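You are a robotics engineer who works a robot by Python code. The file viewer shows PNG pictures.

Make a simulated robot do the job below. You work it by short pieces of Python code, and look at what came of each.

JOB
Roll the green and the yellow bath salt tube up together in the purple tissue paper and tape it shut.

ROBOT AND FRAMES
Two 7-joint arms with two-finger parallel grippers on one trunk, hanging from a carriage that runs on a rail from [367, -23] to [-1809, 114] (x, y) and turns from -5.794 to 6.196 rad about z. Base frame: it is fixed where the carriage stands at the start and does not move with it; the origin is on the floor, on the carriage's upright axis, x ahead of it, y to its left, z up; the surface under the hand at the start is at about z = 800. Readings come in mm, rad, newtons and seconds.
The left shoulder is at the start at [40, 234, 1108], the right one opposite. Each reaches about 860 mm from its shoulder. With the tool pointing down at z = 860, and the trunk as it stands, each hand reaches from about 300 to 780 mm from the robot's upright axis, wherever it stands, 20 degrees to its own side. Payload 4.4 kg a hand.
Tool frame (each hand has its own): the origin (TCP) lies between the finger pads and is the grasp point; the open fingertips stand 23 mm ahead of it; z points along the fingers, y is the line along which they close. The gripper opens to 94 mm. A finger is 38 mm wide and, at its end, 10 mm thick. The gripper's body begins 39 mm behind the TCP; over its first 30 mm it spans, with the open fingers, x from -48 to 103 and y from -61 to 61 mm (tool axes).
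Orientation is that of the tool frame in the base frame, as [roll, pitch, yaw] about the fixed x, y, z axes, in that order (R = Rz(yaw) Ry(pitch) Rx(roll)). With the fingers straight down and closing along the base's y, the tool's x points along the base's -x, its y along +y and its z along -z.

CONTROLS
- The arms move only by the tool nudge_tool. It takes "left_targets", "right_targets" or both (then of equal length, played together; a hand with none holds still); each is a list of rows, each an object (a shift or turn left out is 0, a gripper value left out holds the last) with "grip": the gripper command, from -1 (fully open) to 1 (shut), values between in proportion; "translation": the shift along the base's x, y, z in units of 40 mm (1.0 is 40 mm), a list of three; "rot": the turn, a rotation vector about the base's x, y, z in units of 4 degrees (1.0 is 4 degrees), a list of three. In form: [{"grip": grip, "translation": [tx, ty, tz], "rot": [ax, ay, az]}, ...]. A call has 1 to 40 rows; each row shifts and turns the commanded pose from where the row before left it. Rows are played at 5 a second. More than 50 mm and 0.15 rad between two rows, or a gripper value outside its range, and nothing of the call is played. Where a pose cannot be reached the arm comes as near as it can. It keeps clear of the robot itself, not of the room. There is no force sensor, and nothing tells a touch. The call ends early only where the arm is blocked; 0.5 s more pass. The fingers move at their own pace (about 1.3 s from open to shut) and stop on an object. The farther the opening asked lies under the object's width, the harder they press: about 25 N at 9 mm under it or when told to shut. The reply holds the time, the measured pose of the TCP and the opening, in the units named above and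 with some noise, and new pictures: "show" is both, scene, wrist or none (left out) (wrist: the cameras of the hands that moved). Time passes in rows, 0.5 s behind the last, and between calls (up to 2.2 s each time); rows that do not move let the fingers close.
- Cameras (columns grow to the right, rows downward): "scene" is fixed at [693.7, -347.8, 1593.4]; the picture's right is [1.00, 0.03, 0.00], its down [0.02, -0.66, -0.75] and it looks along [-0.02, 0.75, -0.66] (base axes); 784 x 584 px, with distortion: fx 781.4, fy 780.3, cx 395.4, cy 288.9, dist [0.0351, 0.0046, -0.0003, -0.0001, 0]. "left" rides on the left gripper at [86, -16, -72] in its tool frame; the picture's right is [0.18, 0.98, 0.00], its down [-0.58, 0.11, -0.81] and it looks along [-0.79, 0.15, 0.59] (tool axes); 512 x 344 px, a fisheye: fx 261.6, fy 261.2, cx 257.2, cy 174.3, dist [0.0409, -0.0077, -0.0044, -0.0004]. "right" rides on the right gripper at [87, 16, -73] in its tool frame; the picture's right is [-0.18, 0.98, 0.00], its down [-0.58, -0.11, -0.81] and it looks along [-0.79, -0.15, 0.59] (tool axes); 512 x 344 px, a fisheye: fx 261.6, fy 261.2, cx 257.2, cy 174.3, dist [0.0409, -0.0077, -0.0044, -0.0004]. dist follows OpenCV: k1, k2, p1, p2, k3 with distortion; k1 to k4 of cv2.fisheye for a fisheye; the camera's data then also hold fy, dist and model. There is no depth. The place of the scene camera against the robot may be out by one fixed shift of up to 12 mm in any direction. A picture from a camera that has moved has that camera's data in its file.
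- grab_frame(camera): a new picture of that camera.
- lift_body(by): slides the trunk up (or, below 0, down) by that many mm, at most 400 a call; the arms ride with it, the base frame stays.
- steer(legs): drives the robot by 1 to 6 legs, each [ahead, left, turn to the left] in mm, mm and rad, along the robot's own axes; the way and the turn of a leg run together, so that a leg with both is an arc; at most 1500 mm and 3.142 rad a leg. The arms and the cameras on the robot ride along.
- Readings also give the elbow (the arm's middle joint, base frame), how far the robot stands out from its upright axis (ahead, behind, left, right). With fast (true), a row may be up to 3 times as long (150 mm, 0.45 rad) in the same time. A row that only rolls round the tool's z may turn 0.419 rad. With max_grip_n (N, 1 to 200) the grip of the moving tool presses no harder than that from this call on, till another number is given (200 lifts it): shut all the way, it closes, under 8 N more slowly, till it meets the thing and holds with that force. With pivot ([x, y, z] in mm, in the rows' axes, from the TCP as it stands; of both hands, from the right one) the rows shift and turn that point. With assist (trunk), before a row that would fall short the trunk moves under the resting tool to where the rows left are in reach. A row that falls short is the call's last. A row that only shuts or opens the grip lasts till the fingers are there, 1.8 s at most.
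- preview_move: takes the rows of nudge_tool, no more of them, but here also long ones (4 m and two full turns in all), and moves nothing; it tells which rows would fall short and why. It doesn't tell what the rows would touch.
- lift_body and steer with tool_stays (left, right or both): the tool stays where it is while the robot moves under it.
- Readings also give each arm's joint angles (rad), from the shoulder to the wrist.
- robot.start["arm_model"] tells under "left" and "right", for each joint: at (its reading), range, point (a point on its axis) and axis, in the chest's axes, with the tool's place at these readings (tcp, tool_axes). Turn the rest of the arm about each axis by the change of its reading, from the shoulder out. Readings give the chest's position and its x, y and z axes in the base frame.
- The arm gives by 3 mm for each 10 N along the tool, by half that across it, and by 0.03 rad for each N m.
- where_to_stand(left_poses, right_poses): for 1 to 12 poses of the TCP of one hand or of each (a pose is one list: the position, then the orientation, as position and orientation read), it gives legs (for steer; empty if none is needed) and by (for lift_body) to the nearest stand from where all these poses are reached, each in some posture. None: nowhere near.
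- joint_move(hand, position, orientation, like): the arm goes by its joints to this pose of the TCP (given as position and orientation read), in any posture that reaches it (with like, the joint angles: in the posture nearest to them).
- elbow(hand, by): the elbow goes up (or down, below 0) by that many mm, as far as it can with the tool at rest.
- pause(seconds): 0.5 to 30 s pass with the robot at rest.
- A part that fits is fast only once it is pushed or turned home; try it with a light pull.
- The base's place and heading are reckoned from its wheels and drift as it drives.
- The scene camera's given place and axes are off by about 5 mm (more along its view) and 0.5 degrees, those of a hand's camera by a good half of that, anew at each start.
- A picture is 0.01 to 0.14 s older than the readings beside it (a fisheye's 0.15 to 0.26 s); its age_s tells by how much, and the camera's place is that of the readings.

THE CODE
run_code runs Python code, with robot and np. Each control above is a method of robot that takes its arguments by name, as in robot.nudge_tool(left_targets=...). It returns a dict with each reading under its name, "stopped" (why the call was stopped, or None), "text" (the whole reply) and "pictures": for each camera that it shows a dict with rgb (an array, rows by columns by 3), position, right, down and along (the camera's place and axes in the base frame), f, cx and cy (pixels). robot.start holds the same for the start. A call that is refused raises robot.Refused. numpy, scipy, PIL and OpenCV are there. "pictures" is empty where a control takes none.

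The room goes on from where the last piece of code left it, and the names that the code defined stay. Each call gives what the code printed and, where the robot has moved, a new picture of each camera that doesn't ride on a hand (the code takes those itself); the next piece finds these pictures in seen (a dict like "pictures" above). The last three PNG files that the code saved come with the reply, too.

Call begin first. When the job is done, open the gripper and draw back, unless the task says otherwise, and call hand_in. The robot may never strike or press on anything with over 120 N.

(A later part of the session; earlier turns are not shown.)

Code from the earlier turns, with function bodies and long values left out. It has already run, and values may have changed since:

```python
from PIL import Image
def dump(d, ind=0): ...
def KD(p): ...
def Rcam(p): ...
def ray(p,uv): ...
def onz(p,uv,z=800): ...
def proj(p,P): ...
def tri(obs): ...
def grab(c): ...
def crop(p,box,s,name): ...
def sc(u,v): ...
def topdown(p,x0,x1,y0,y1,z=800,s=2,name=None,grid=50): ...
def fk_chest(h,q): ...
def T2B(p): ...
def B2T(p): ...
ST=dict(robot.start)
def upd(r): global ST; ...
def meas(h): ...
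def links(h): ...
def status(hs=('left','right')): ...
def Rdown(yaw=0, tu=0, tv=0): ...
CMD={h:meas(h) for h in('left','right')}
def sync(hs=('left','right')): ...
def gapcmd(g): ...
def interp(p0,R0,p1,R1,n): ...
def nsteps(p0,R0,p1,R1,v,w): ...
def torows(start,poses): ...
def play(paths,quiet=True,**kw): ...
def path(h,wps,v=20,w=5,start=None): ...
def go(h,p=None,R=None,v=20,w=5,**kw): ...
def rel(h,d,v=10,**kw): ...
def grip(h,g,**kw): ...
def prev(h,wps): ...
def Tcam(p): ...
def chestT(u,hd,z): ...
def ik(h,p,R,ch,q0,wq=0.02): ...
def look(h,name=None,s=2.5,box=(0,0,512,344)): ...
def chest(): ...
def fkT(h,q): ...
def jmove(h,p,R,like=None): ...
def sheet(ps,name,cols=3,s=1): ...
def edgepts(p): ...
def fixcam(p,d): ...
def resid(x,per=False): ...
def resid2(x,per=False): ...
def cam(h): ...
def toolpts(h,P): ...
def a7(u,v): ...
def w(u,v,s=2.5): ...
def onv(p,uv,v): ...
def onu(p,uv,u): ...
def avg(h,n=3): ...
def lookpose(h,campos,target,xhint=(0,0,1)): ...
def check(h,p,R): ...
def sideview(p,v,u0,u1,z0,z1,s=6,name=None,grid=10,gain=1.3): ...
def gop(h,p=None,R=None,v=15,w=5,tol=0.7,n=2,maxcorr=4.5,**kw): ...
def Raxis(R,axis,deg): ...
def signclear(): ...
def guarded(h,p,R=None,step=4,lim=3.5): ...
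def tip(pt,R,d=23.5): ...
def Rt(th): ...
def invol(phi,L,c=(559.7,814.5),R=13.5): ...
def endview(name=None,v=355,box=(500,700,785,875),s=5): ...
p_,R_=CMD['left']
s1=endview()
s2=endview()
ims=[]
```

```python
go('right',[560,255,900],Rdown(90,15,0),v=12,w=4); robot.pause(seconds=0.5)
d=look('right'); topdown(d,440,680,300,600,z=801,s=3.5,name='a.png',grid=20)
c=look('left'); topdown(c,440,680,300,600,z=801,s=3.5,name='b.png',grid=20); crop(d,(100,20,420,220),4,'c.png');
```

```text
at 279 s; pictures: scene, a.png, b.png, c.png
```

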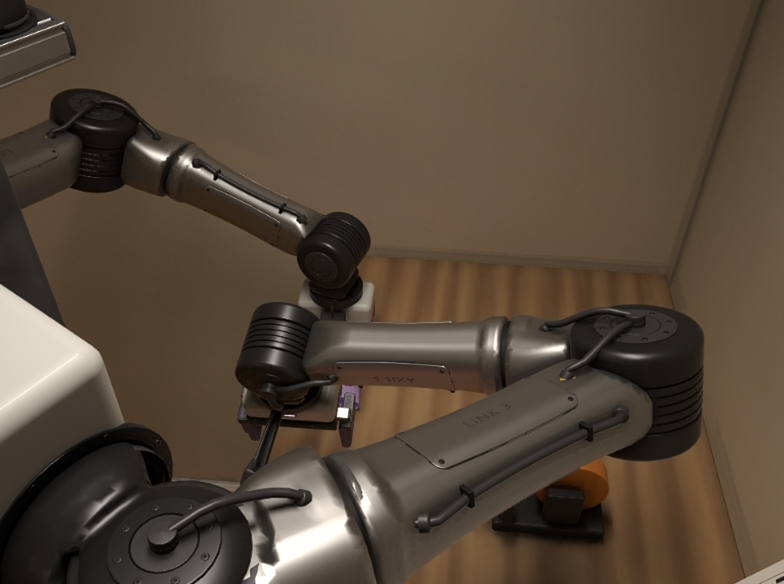

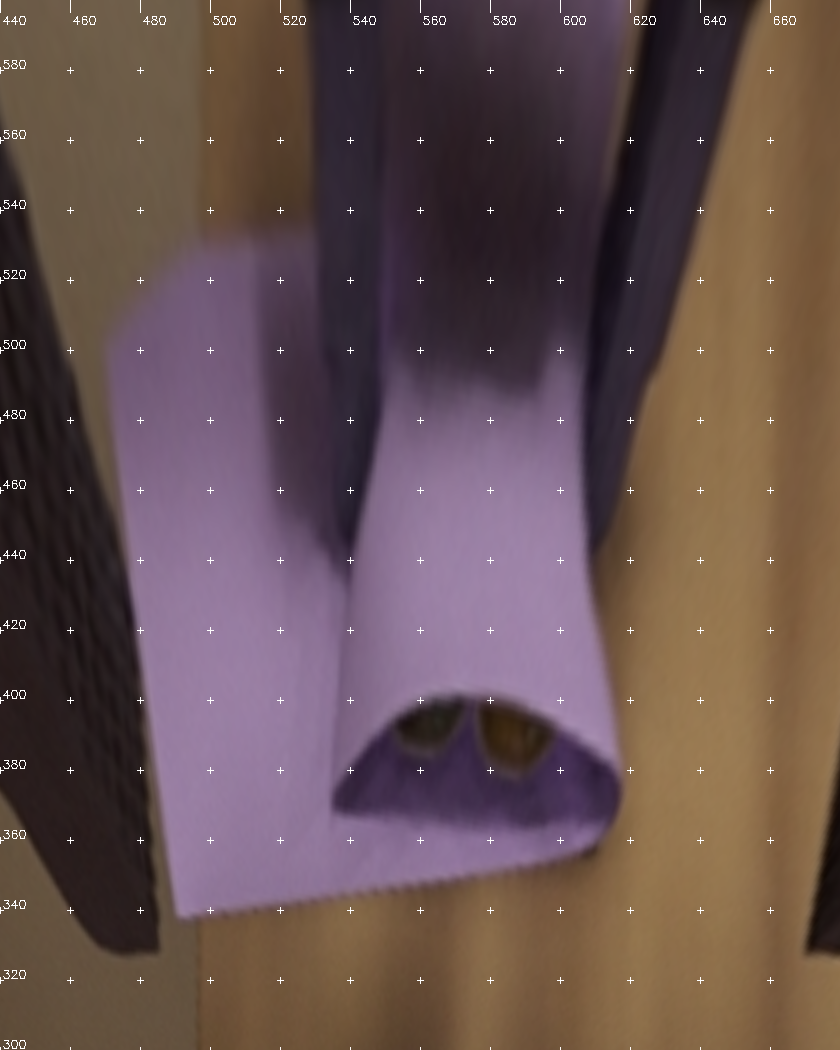

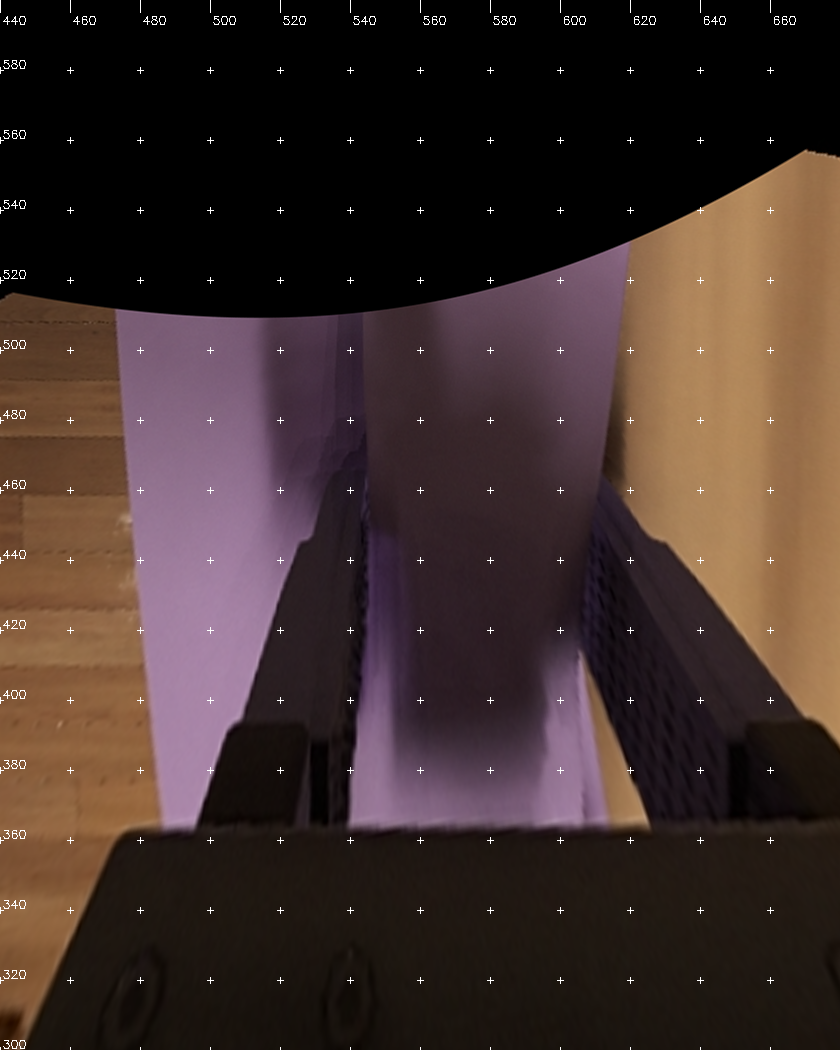

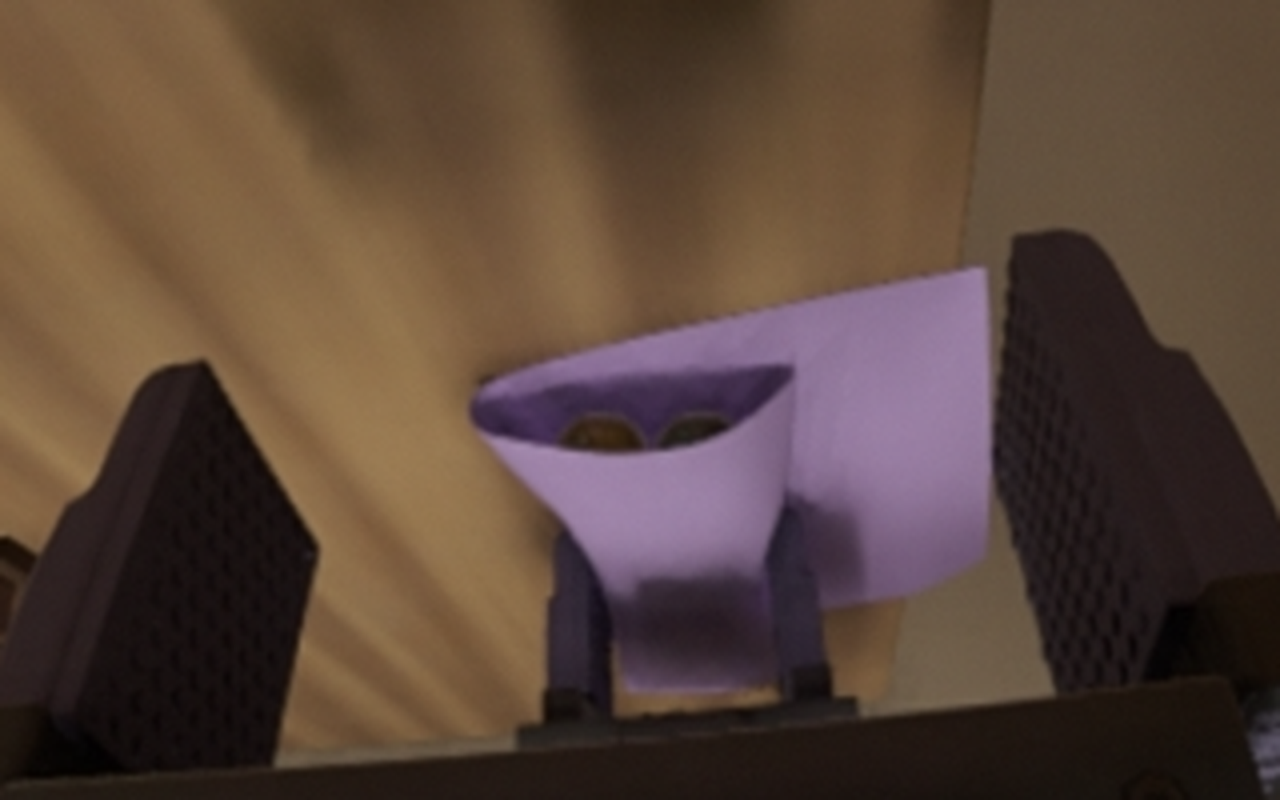

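```python
def top(h='right',z=801,box=(440,680,310,590),s=2.6): return topdown(look(h),*box,z=z,s=s,grid=20)
ims=[]
play({'left':path('left',[([588,452,830],Rdown(-97))],v=2,w=1.5)}); ims.append(top())
play({'left':path('left',[([603,452,830],Rdown(-92))],v=2,w=1.5)}); ims.append(top())
Image.fromarray(np.hstack(ims)).save('a.png'); d=look('right'); crop(d,(100,20,420,220),4,'c.png'); status(['left'])
```

```text
left T [602.2 454.1 829.2] z [-0.006, 0.0, -1.0] x [0.036, 0.999, -0.0] gap 52.7 elbow [ 295.6  504.6 1091.8] q [1.4, 0.28, -1.81, 1.52, 1.41, -1.28, -1.34]
t 282.6 base [347.6, -22.1, 0.956] chest [349.3, -21.4, 1161.8] stopped None
at 283 s; pictures: scene, a.png, c.png
```

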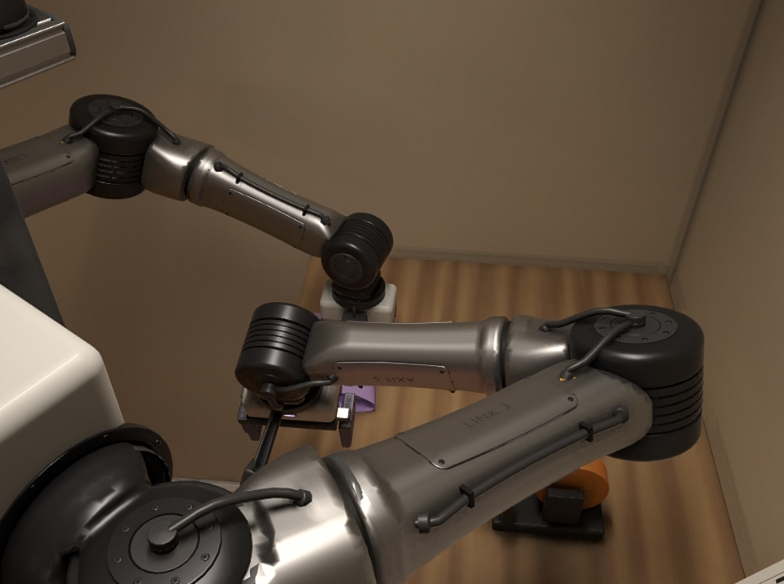

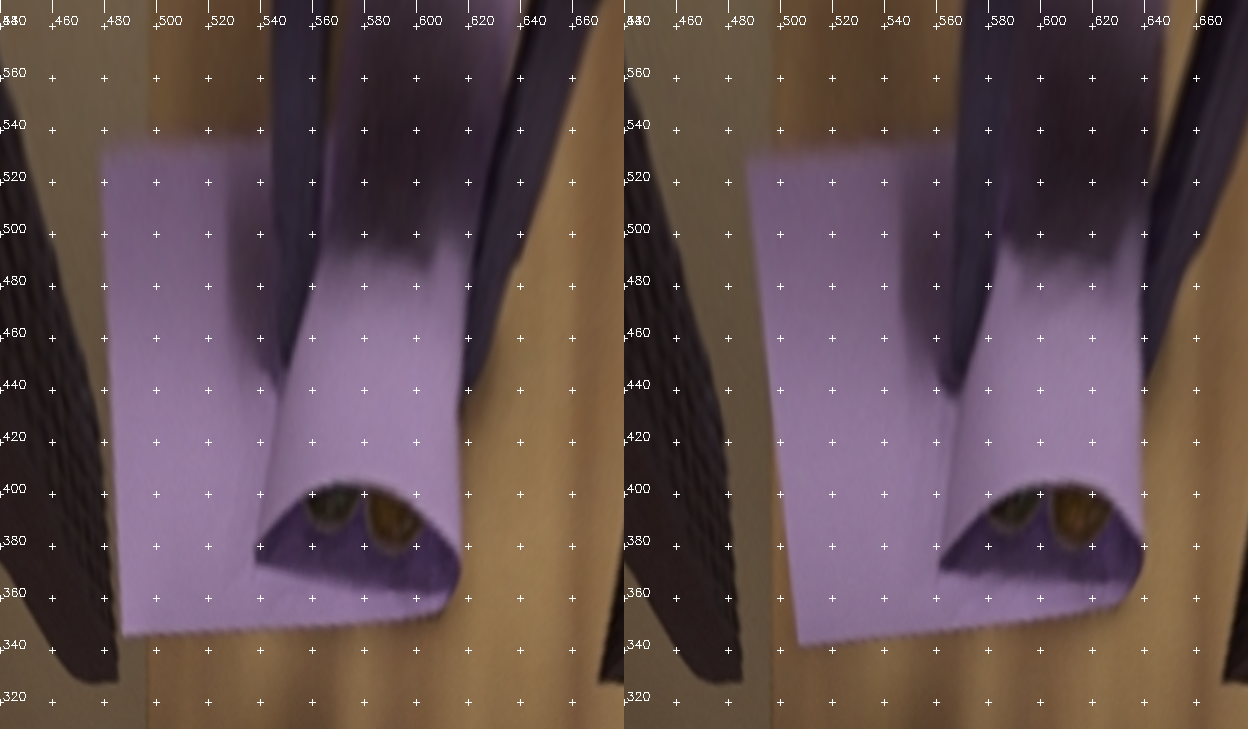

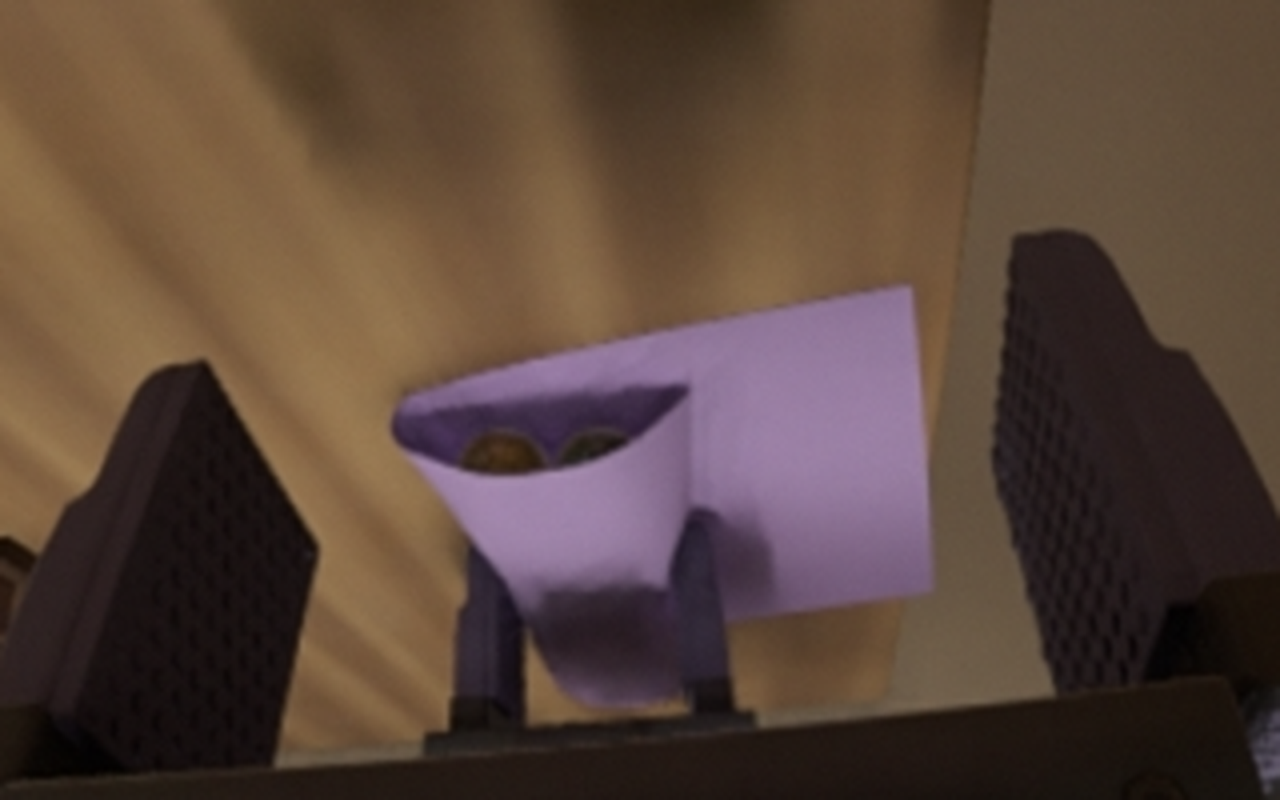

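```python
ims=[]
go('left',[603,452,833.5],Rdown(-90),v=1.5,w=1); robot.pause(seconds=0.5); ims.append(top()); print(meas('left')[0],ST['left_finger_gap'])
go('left',[615,452,833.5],Rdown(-90),v=2,w=1); robot.pause(seconds=0.5); ims.append(top()); print(meas('left')[0],ST['left_finger_gap'])
Image.fromarray(np.hstack(ims)).save('a.png'); d=look('right'); crop(d,(100,20,420,220),4,'c.png'); status(['left'])
```

```text
[600.8 452.3 832.9] 52.7
[613.4 452.6 832.3] 52.7
left T [613.4 452.6 832.3] z [-0.008, -0.003, -1.0] x [-0.003, 1.0, -0.003] gap 52.7 elbow [ 305.4  500.6 1092.1] q [1.4, 0.26, -1.8, 1.48, 1.42, -1.3, -1.32]
t 286.1 base [347.6, -22.1, 0.956] chest [349.2, -21.4, 1161.8] stopped None
at 287 s; pictures: scene, a.png, c.png
```

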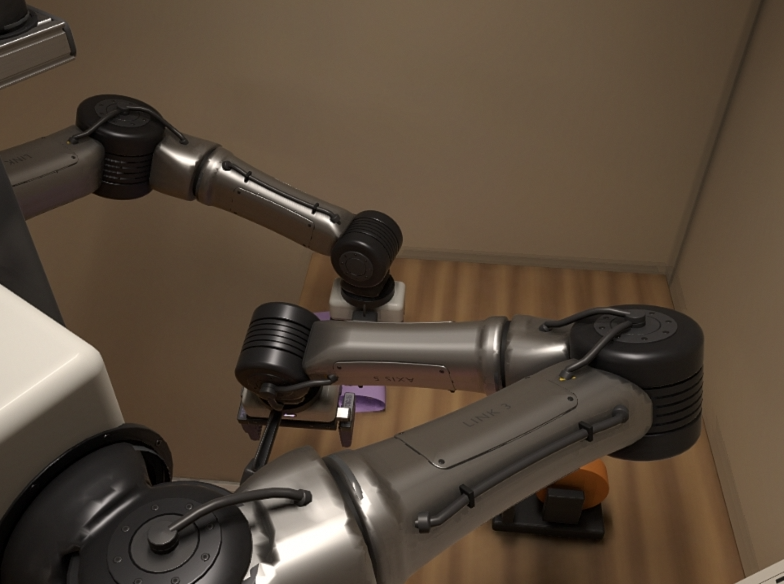

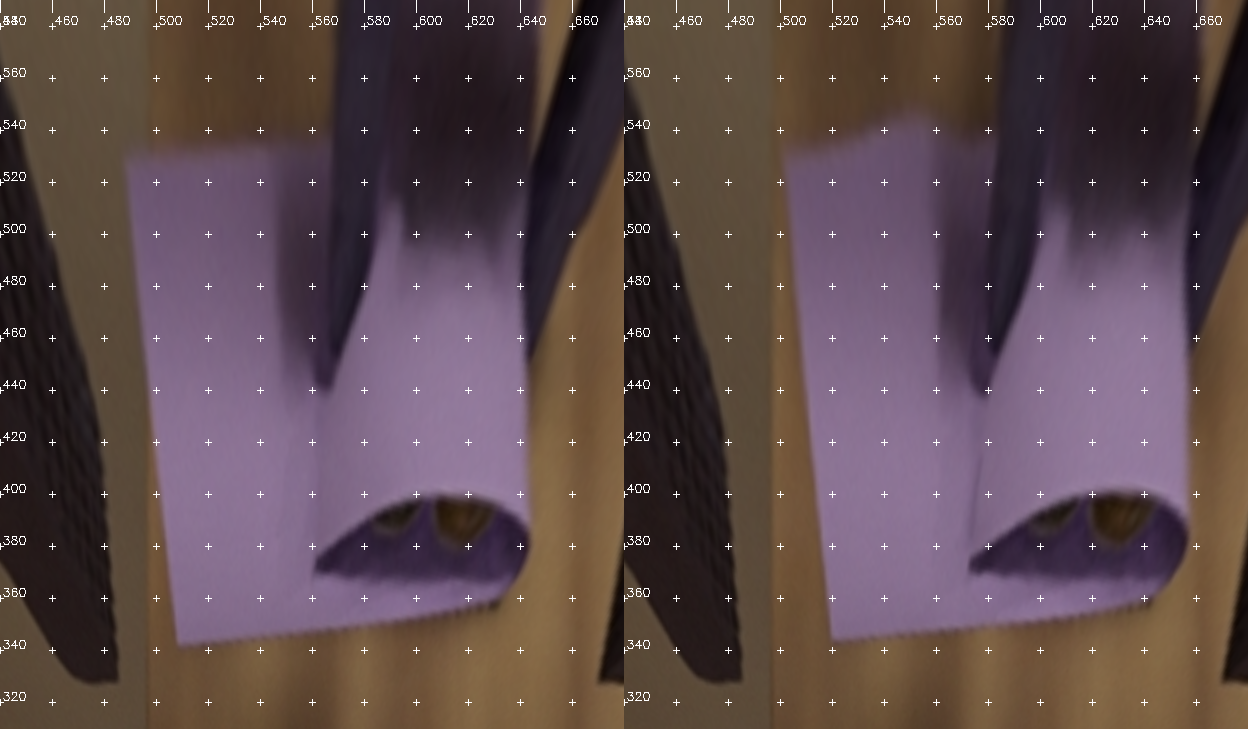

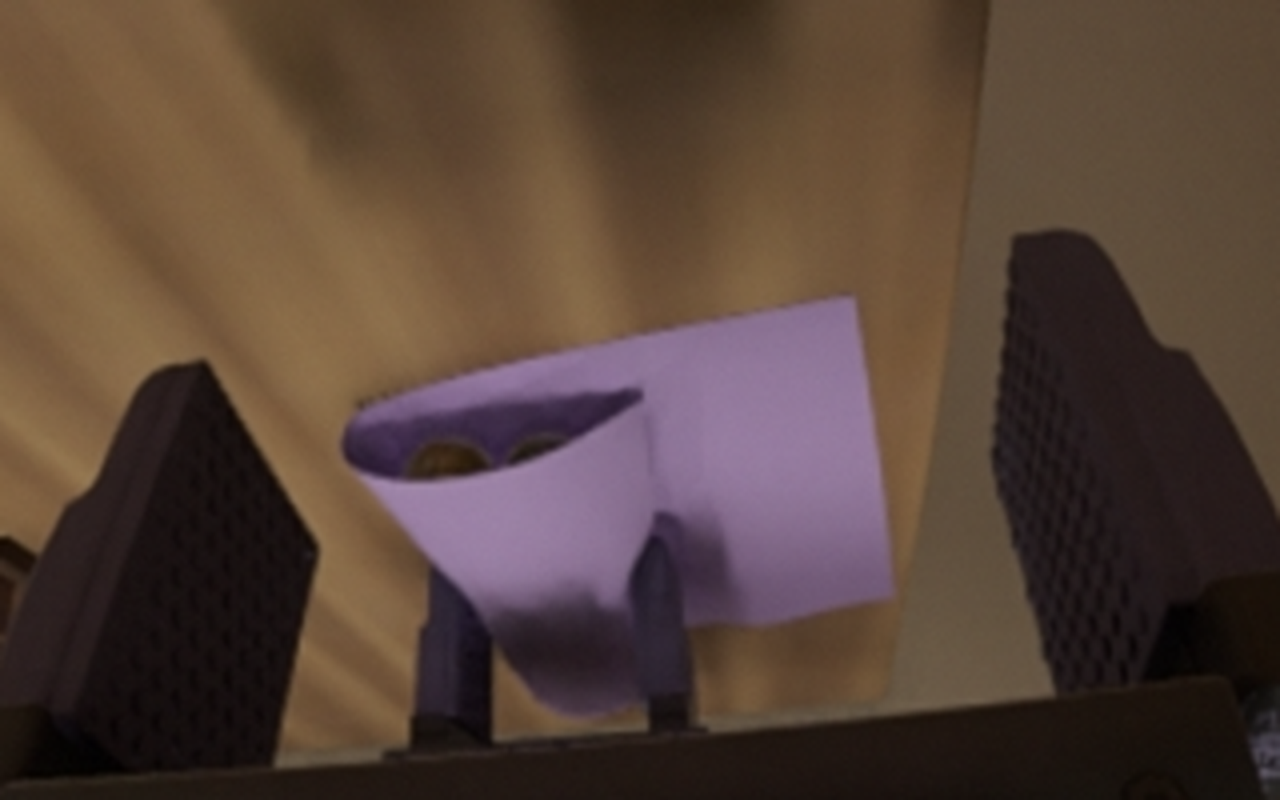

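```python
go('right',[590,265,860],Rdown(90,25,0),v=12,w=4)
bx=(500,700,785,875)
s1=endview(None,357,bx)
go('left',[615,452,829.5],Rdown(-90),v=1.5,w=1); robot.pause(seconds=0.5); s2=endview(None,357,bx)
p_,R_=CMD['left']
play({'left':[(p_,R_,g) for g in (57,61,66)]}); robot.pause(seconds=0.5); s3=endview(None,357,bx)
Image.fromarray(np.vstack([s1,s2,s3])).save('a.png'); look('left','b.png',2); status(['left'])
```

```text
left T [611.6 452.1 828.2] z [-0.001, -0.001, -1.0] x [-0.004, 1.0, -0.001] gap 65.8 elbow [ 305.6  498.4 1091.2] q [1.39, 0.26, -1.8, 1.49, 1.41, -1.28, -1.32]
t 291.0 base [347.6, -22.1, 0.956] chest [349.3, -21.4, 1161.8] stopped None
at 292 s; pictures: scene, a.png, b.png
```

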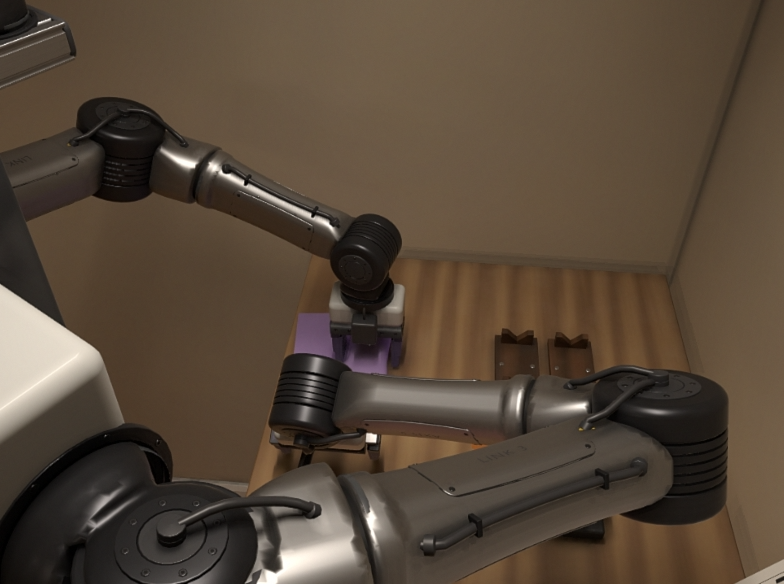

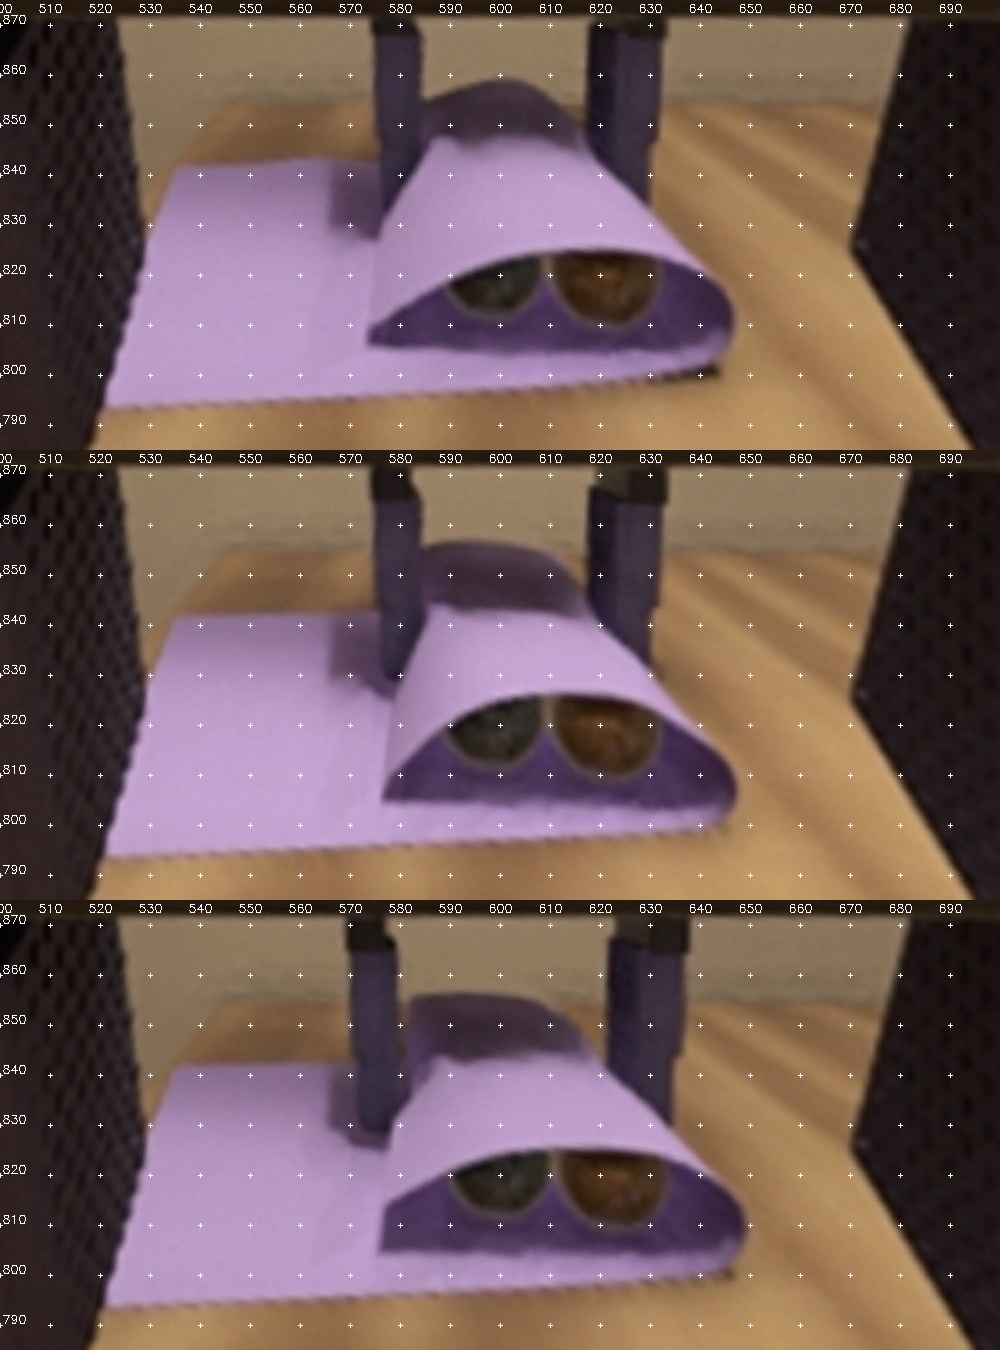

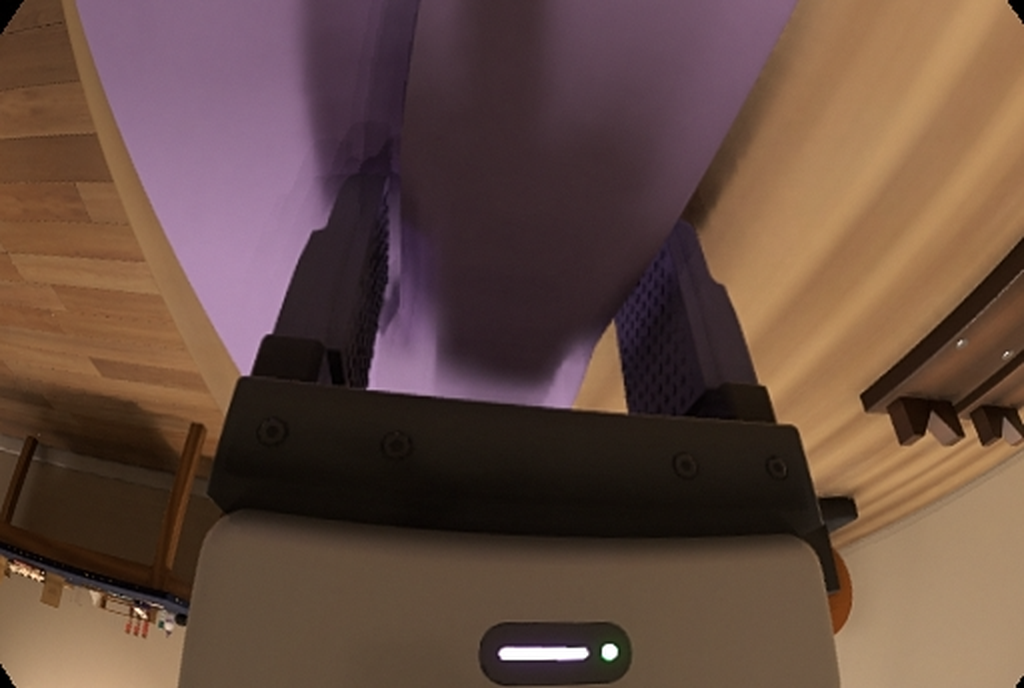

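```python
rel('left',[0,0,30],v=5); s1=endview('c.png',357,bx)
go('left',[590,500,930],Rdown(-90,8,0),v=12,w=4); robot.pause(seconds=0.5); a=look('left')
go('left',[595,535,900],Rdown(-90,8,0),v=12,w=4); robot.pause(seconds=0.5); b=look('left')
sheet([a,b],'a.png',2,1.5)
Image.fromarray(np.hstack([topdown(a,480,680,320,590,z=801,s=3,grid=20),topdown(b,480,680,320,590,z=801,s=3,grid=20)])).save('b.png'); status(['left'])
```

```text
left T [595.1 535.7 900.7] z [-0.006, 0.135, -0.991] x [-0.002, 0.991, 0.135] gap 65.8 elbow [ 279.5  517.3 1134.9] q [1.5, 0.35, -1.77, 1.46, 1.39, -1.36, -1.43]
t 296.8 base [347.6, -22.1, 0.956] chest [349.6, -22.3, 1169.0] stopped None
at 297 s; pictures: scene, c.png, a.png, b.png
```

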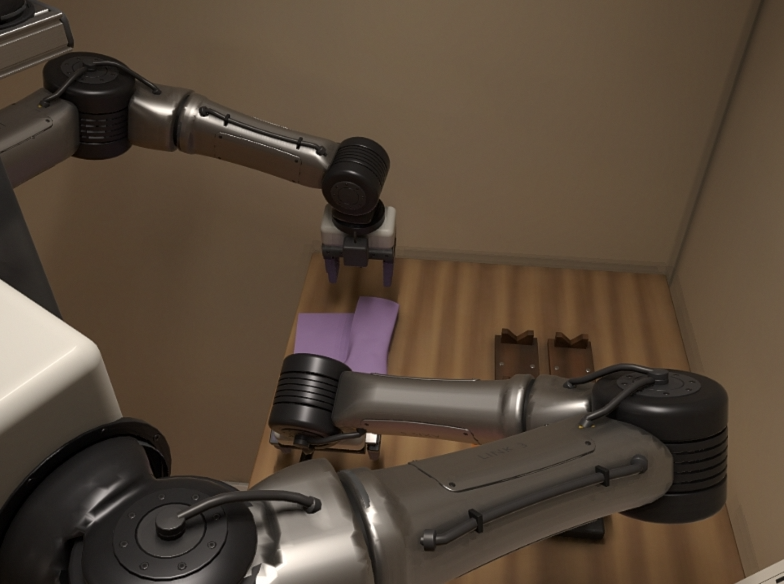

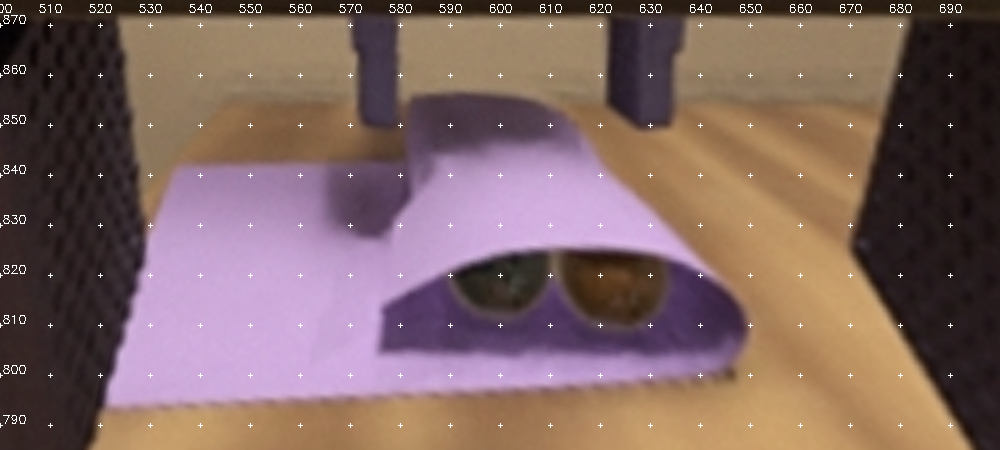

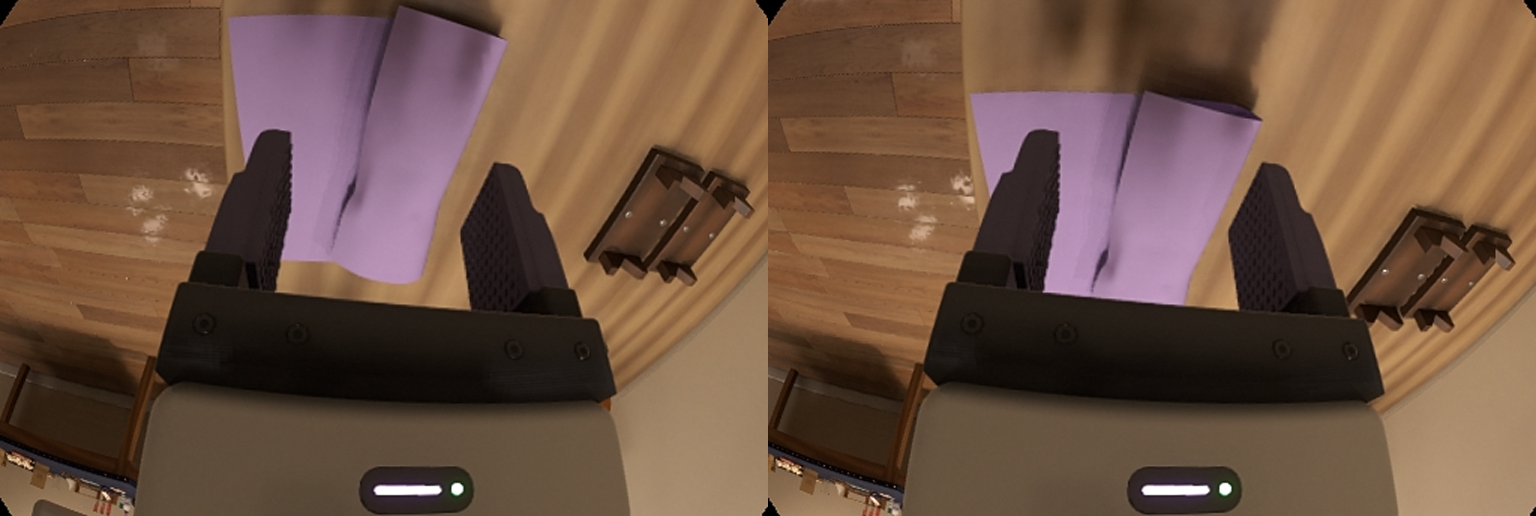

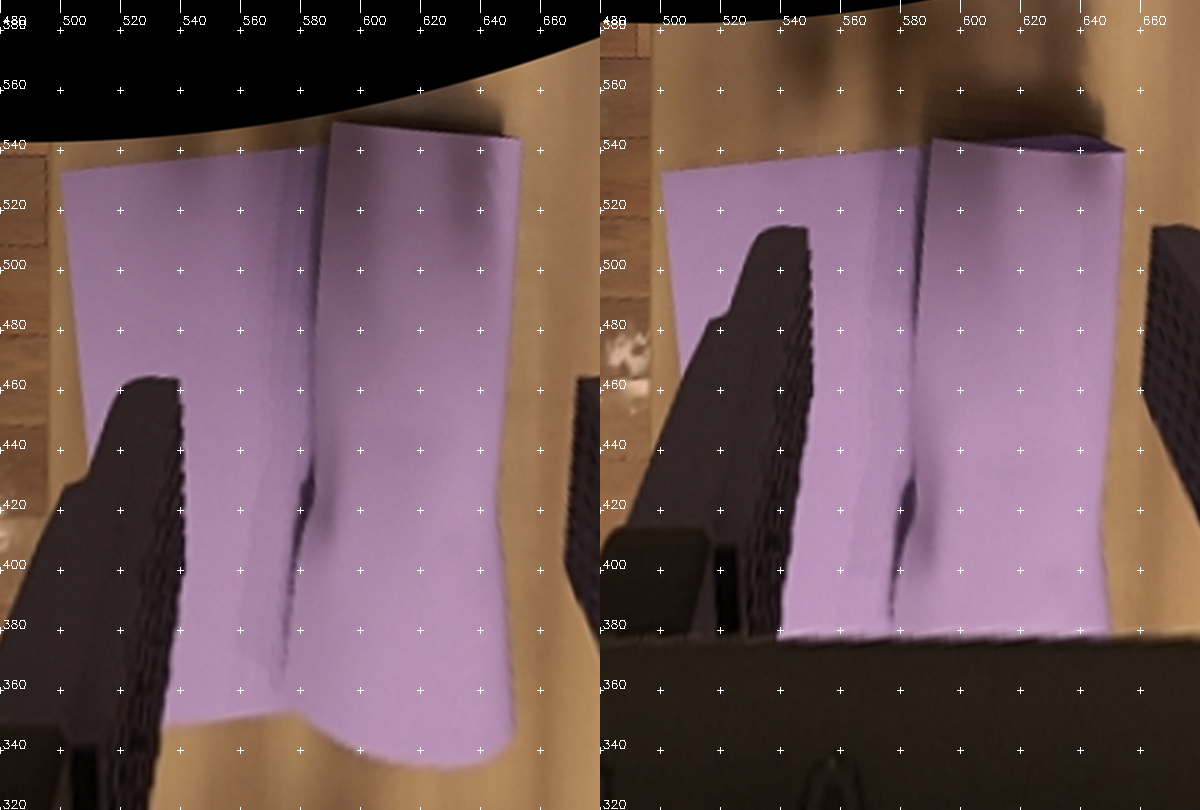

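```python
grip('left',0,max_grip_n=8)
print(gop('left',[558,441,835],Rdown(-90),v=12))
for z in (830,827,825,823.5,822.5):
    go('left',[558,441,z]); print(z,meas('left')[0])
ims=[look('right')]
go('left',[535,441,822.5],v=3); print(meas('left')[0]); ims.append(look('right'))
go('left',[514,441,822.5],v=3); print(meas('left')[0]); ims.append(look('right')); ims.append(look('left'))
sheet(ims,'a.png',2,1.5); endview('c.png',357,(470,670,785,875));
```

```text
[557.8 440.7 834.6]
830 [558.  441.  829.6]
827 [558.7 439.5 826.3]
825 [557.8 441.2 824.5]
823.5 [557.6 441.4 824.4]
822.5 [557.8 441.4 824.4]
[535.8 443.6 825.1]
[515.2 443.7 823.9]
at 311 s; pictures: scene, a.png, c.png
```

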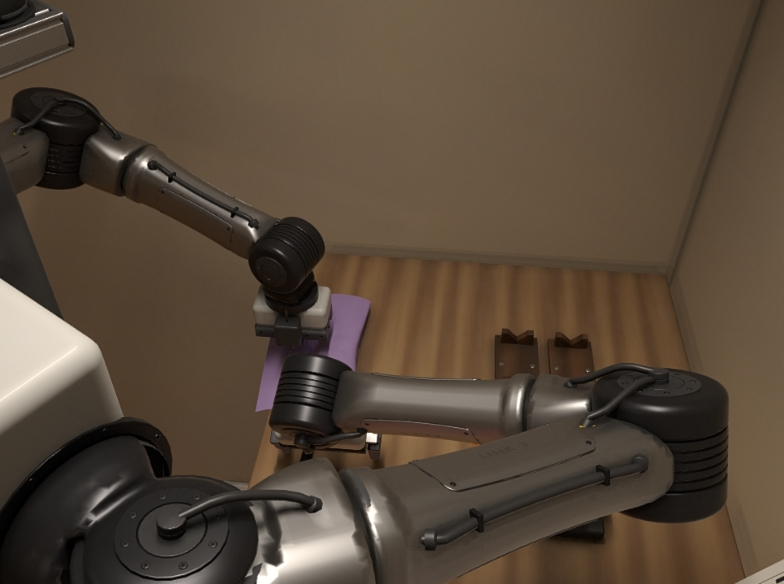

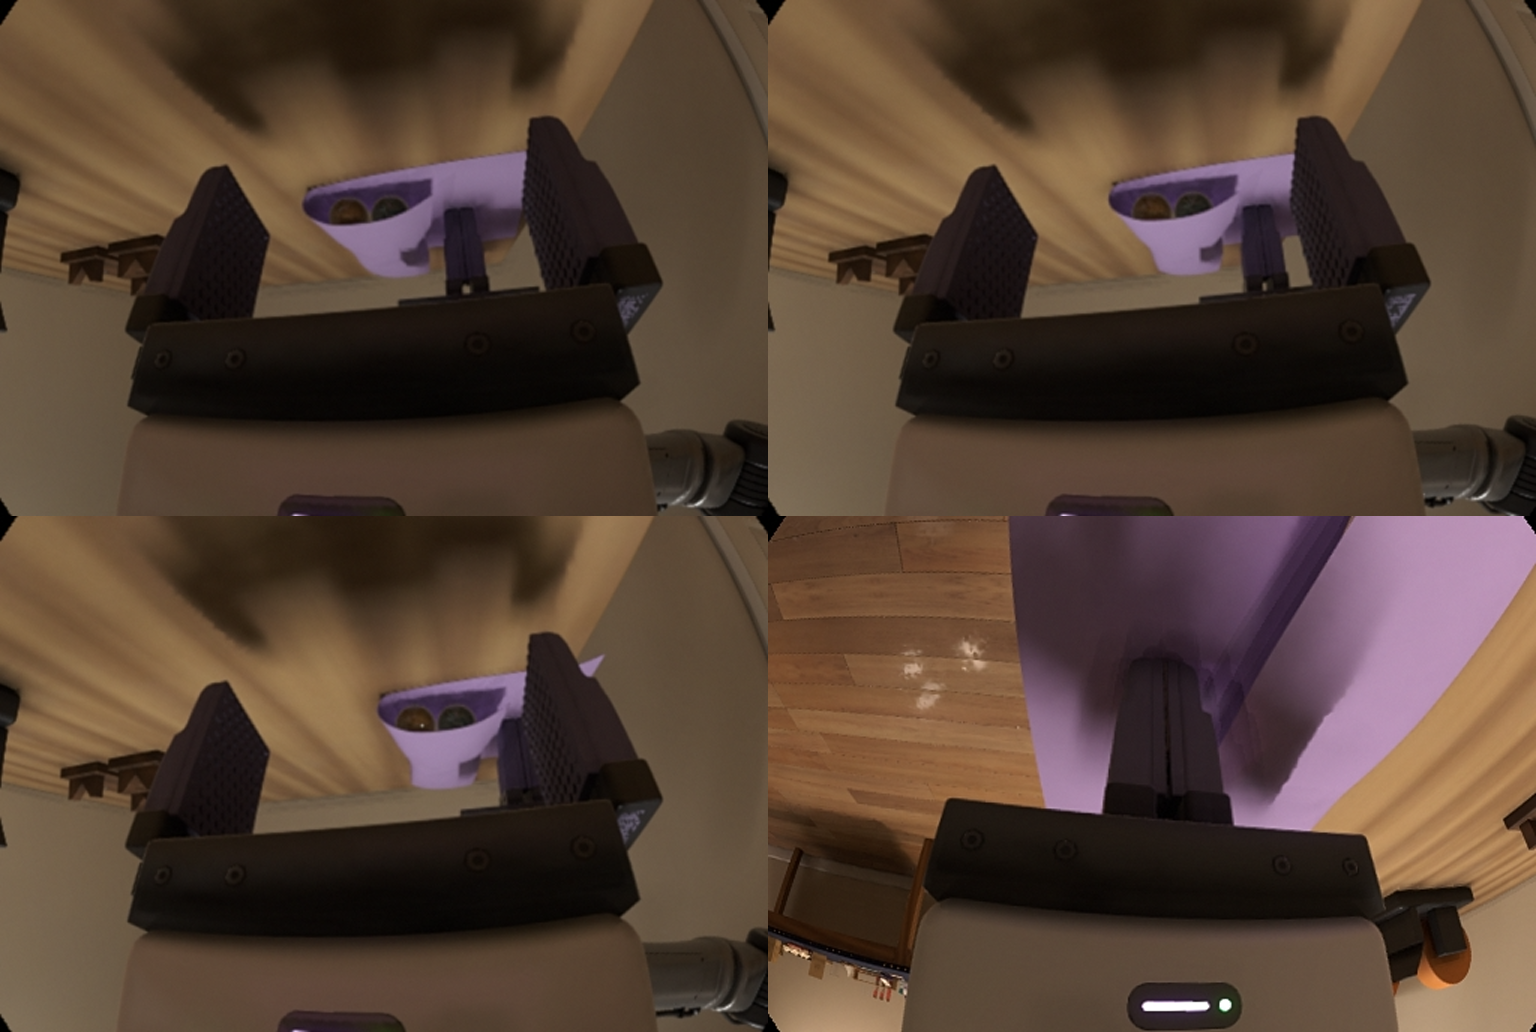

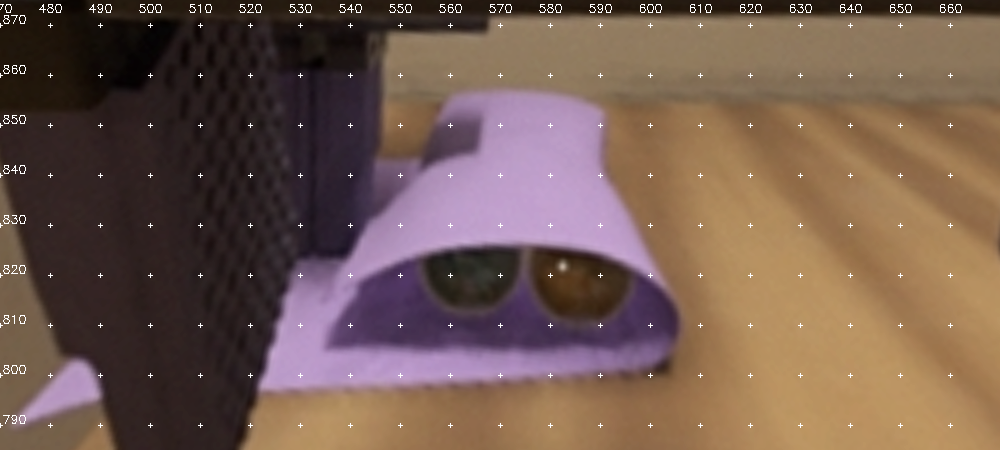

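```python
rel('left',[0,0,10],v=4); sync(['left'])
grip('left',94)
go('left',[540,510,930],Rdown(-90,5,0),v=15,w=4); robot.pause(seconds=0.5); a=look('left')
go('right',[565,265,860],Rdown(90,25,0),v=12,w=4); robot.pause(seconds=0.5)
topdown(a,440,640,320,590,z=801,s=3.5,grid=20,name='a.png')
def Rm(th): return Rdown(-90,0,-th)
print(prev('left',[([440,450,900],Rm(30)),([400,450,830],Rm(70)),([410,445,792],Rm(90))]))
d=look('right')
Image.fromarray(np.vstack([sideview(d,357,450,650,780,875,5),sideview(d,388,450,650,780,875,5)])).save('b.png')
```

```text
every row is in reach
at 318 s; pictures: scene, a.png, b.png
```

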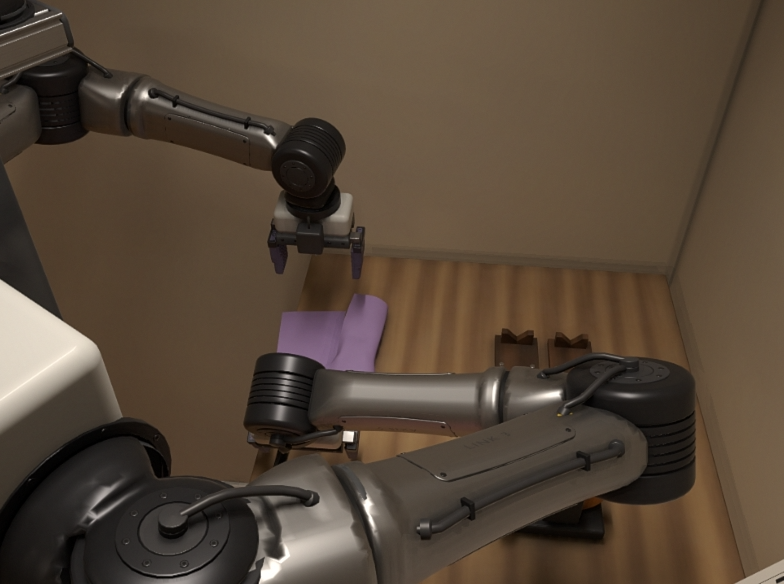

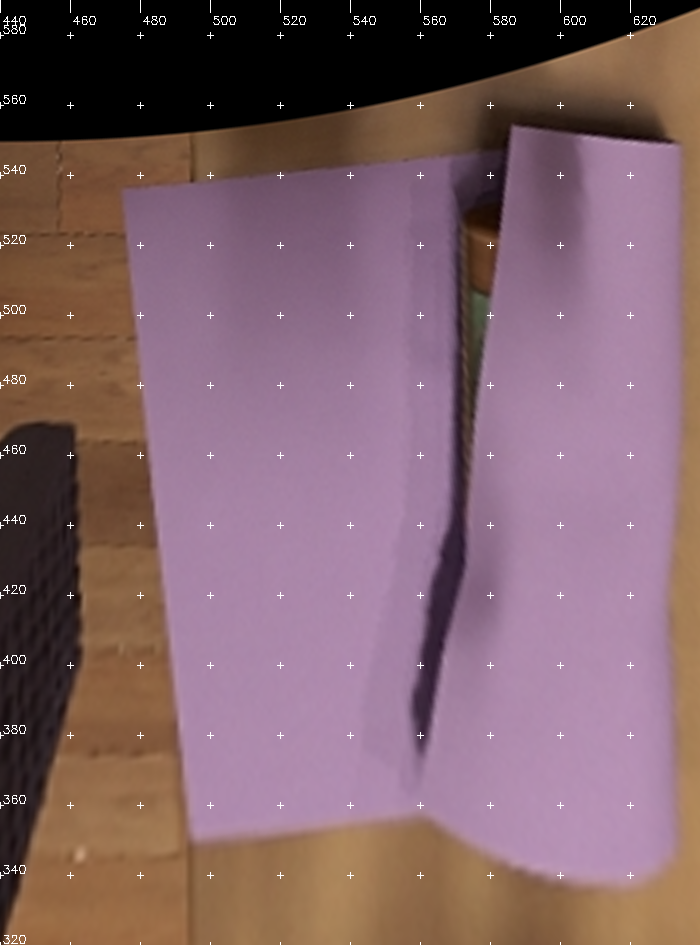

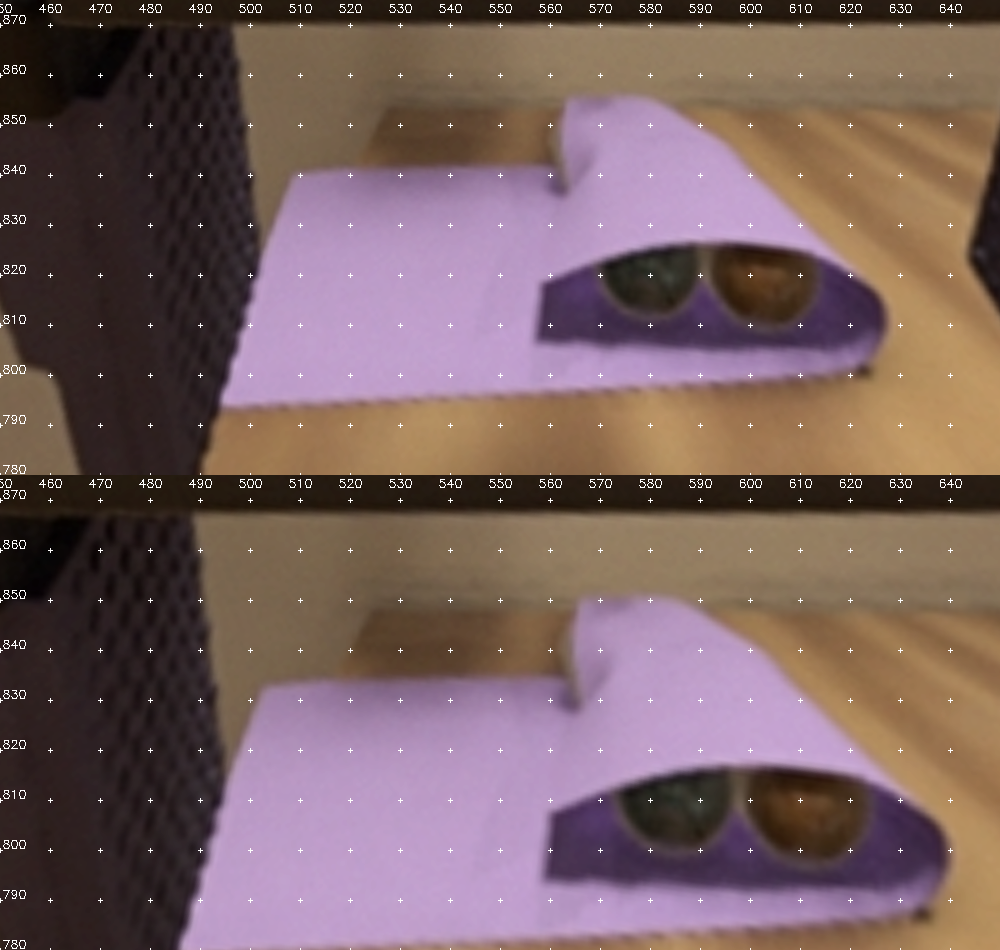

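```python
grip('left',0,max_grip_n=8)
print(gop('left',[538,446,835],Rdown(-90),v=12))
go('left',[538,446,826],v=4); go('left',[538,446,822.5],v=2); print(meas('left')[0])
go('left',[516,446,822.5],v=3); print(meas('left')[0])
rel('left',[0,0,10],v=4); sync(['left']); rel('left',[-5,0,40],v=10)
go('left',[530,510,930],Rdown(-90,5,0),v=15,w=4); grip('left',94); robot.pause(seconds=0.5); a=look('left')
topdown(a,440,640,320,590,z=801,s=3.5,grid=20,name='a.png')
d=look('right')
Image.fromarray(np.vstack([sideview(d,357,450,650,780,875,5),sideview(d,388,450,650,780,875,5)])).save('b.png')
```

```text
[538.2 446.8 836.7]
[538.9 446.4 825.6]
[517.  448.  824.1]
at 337 s; pictures: scene, a.png, b.png
```

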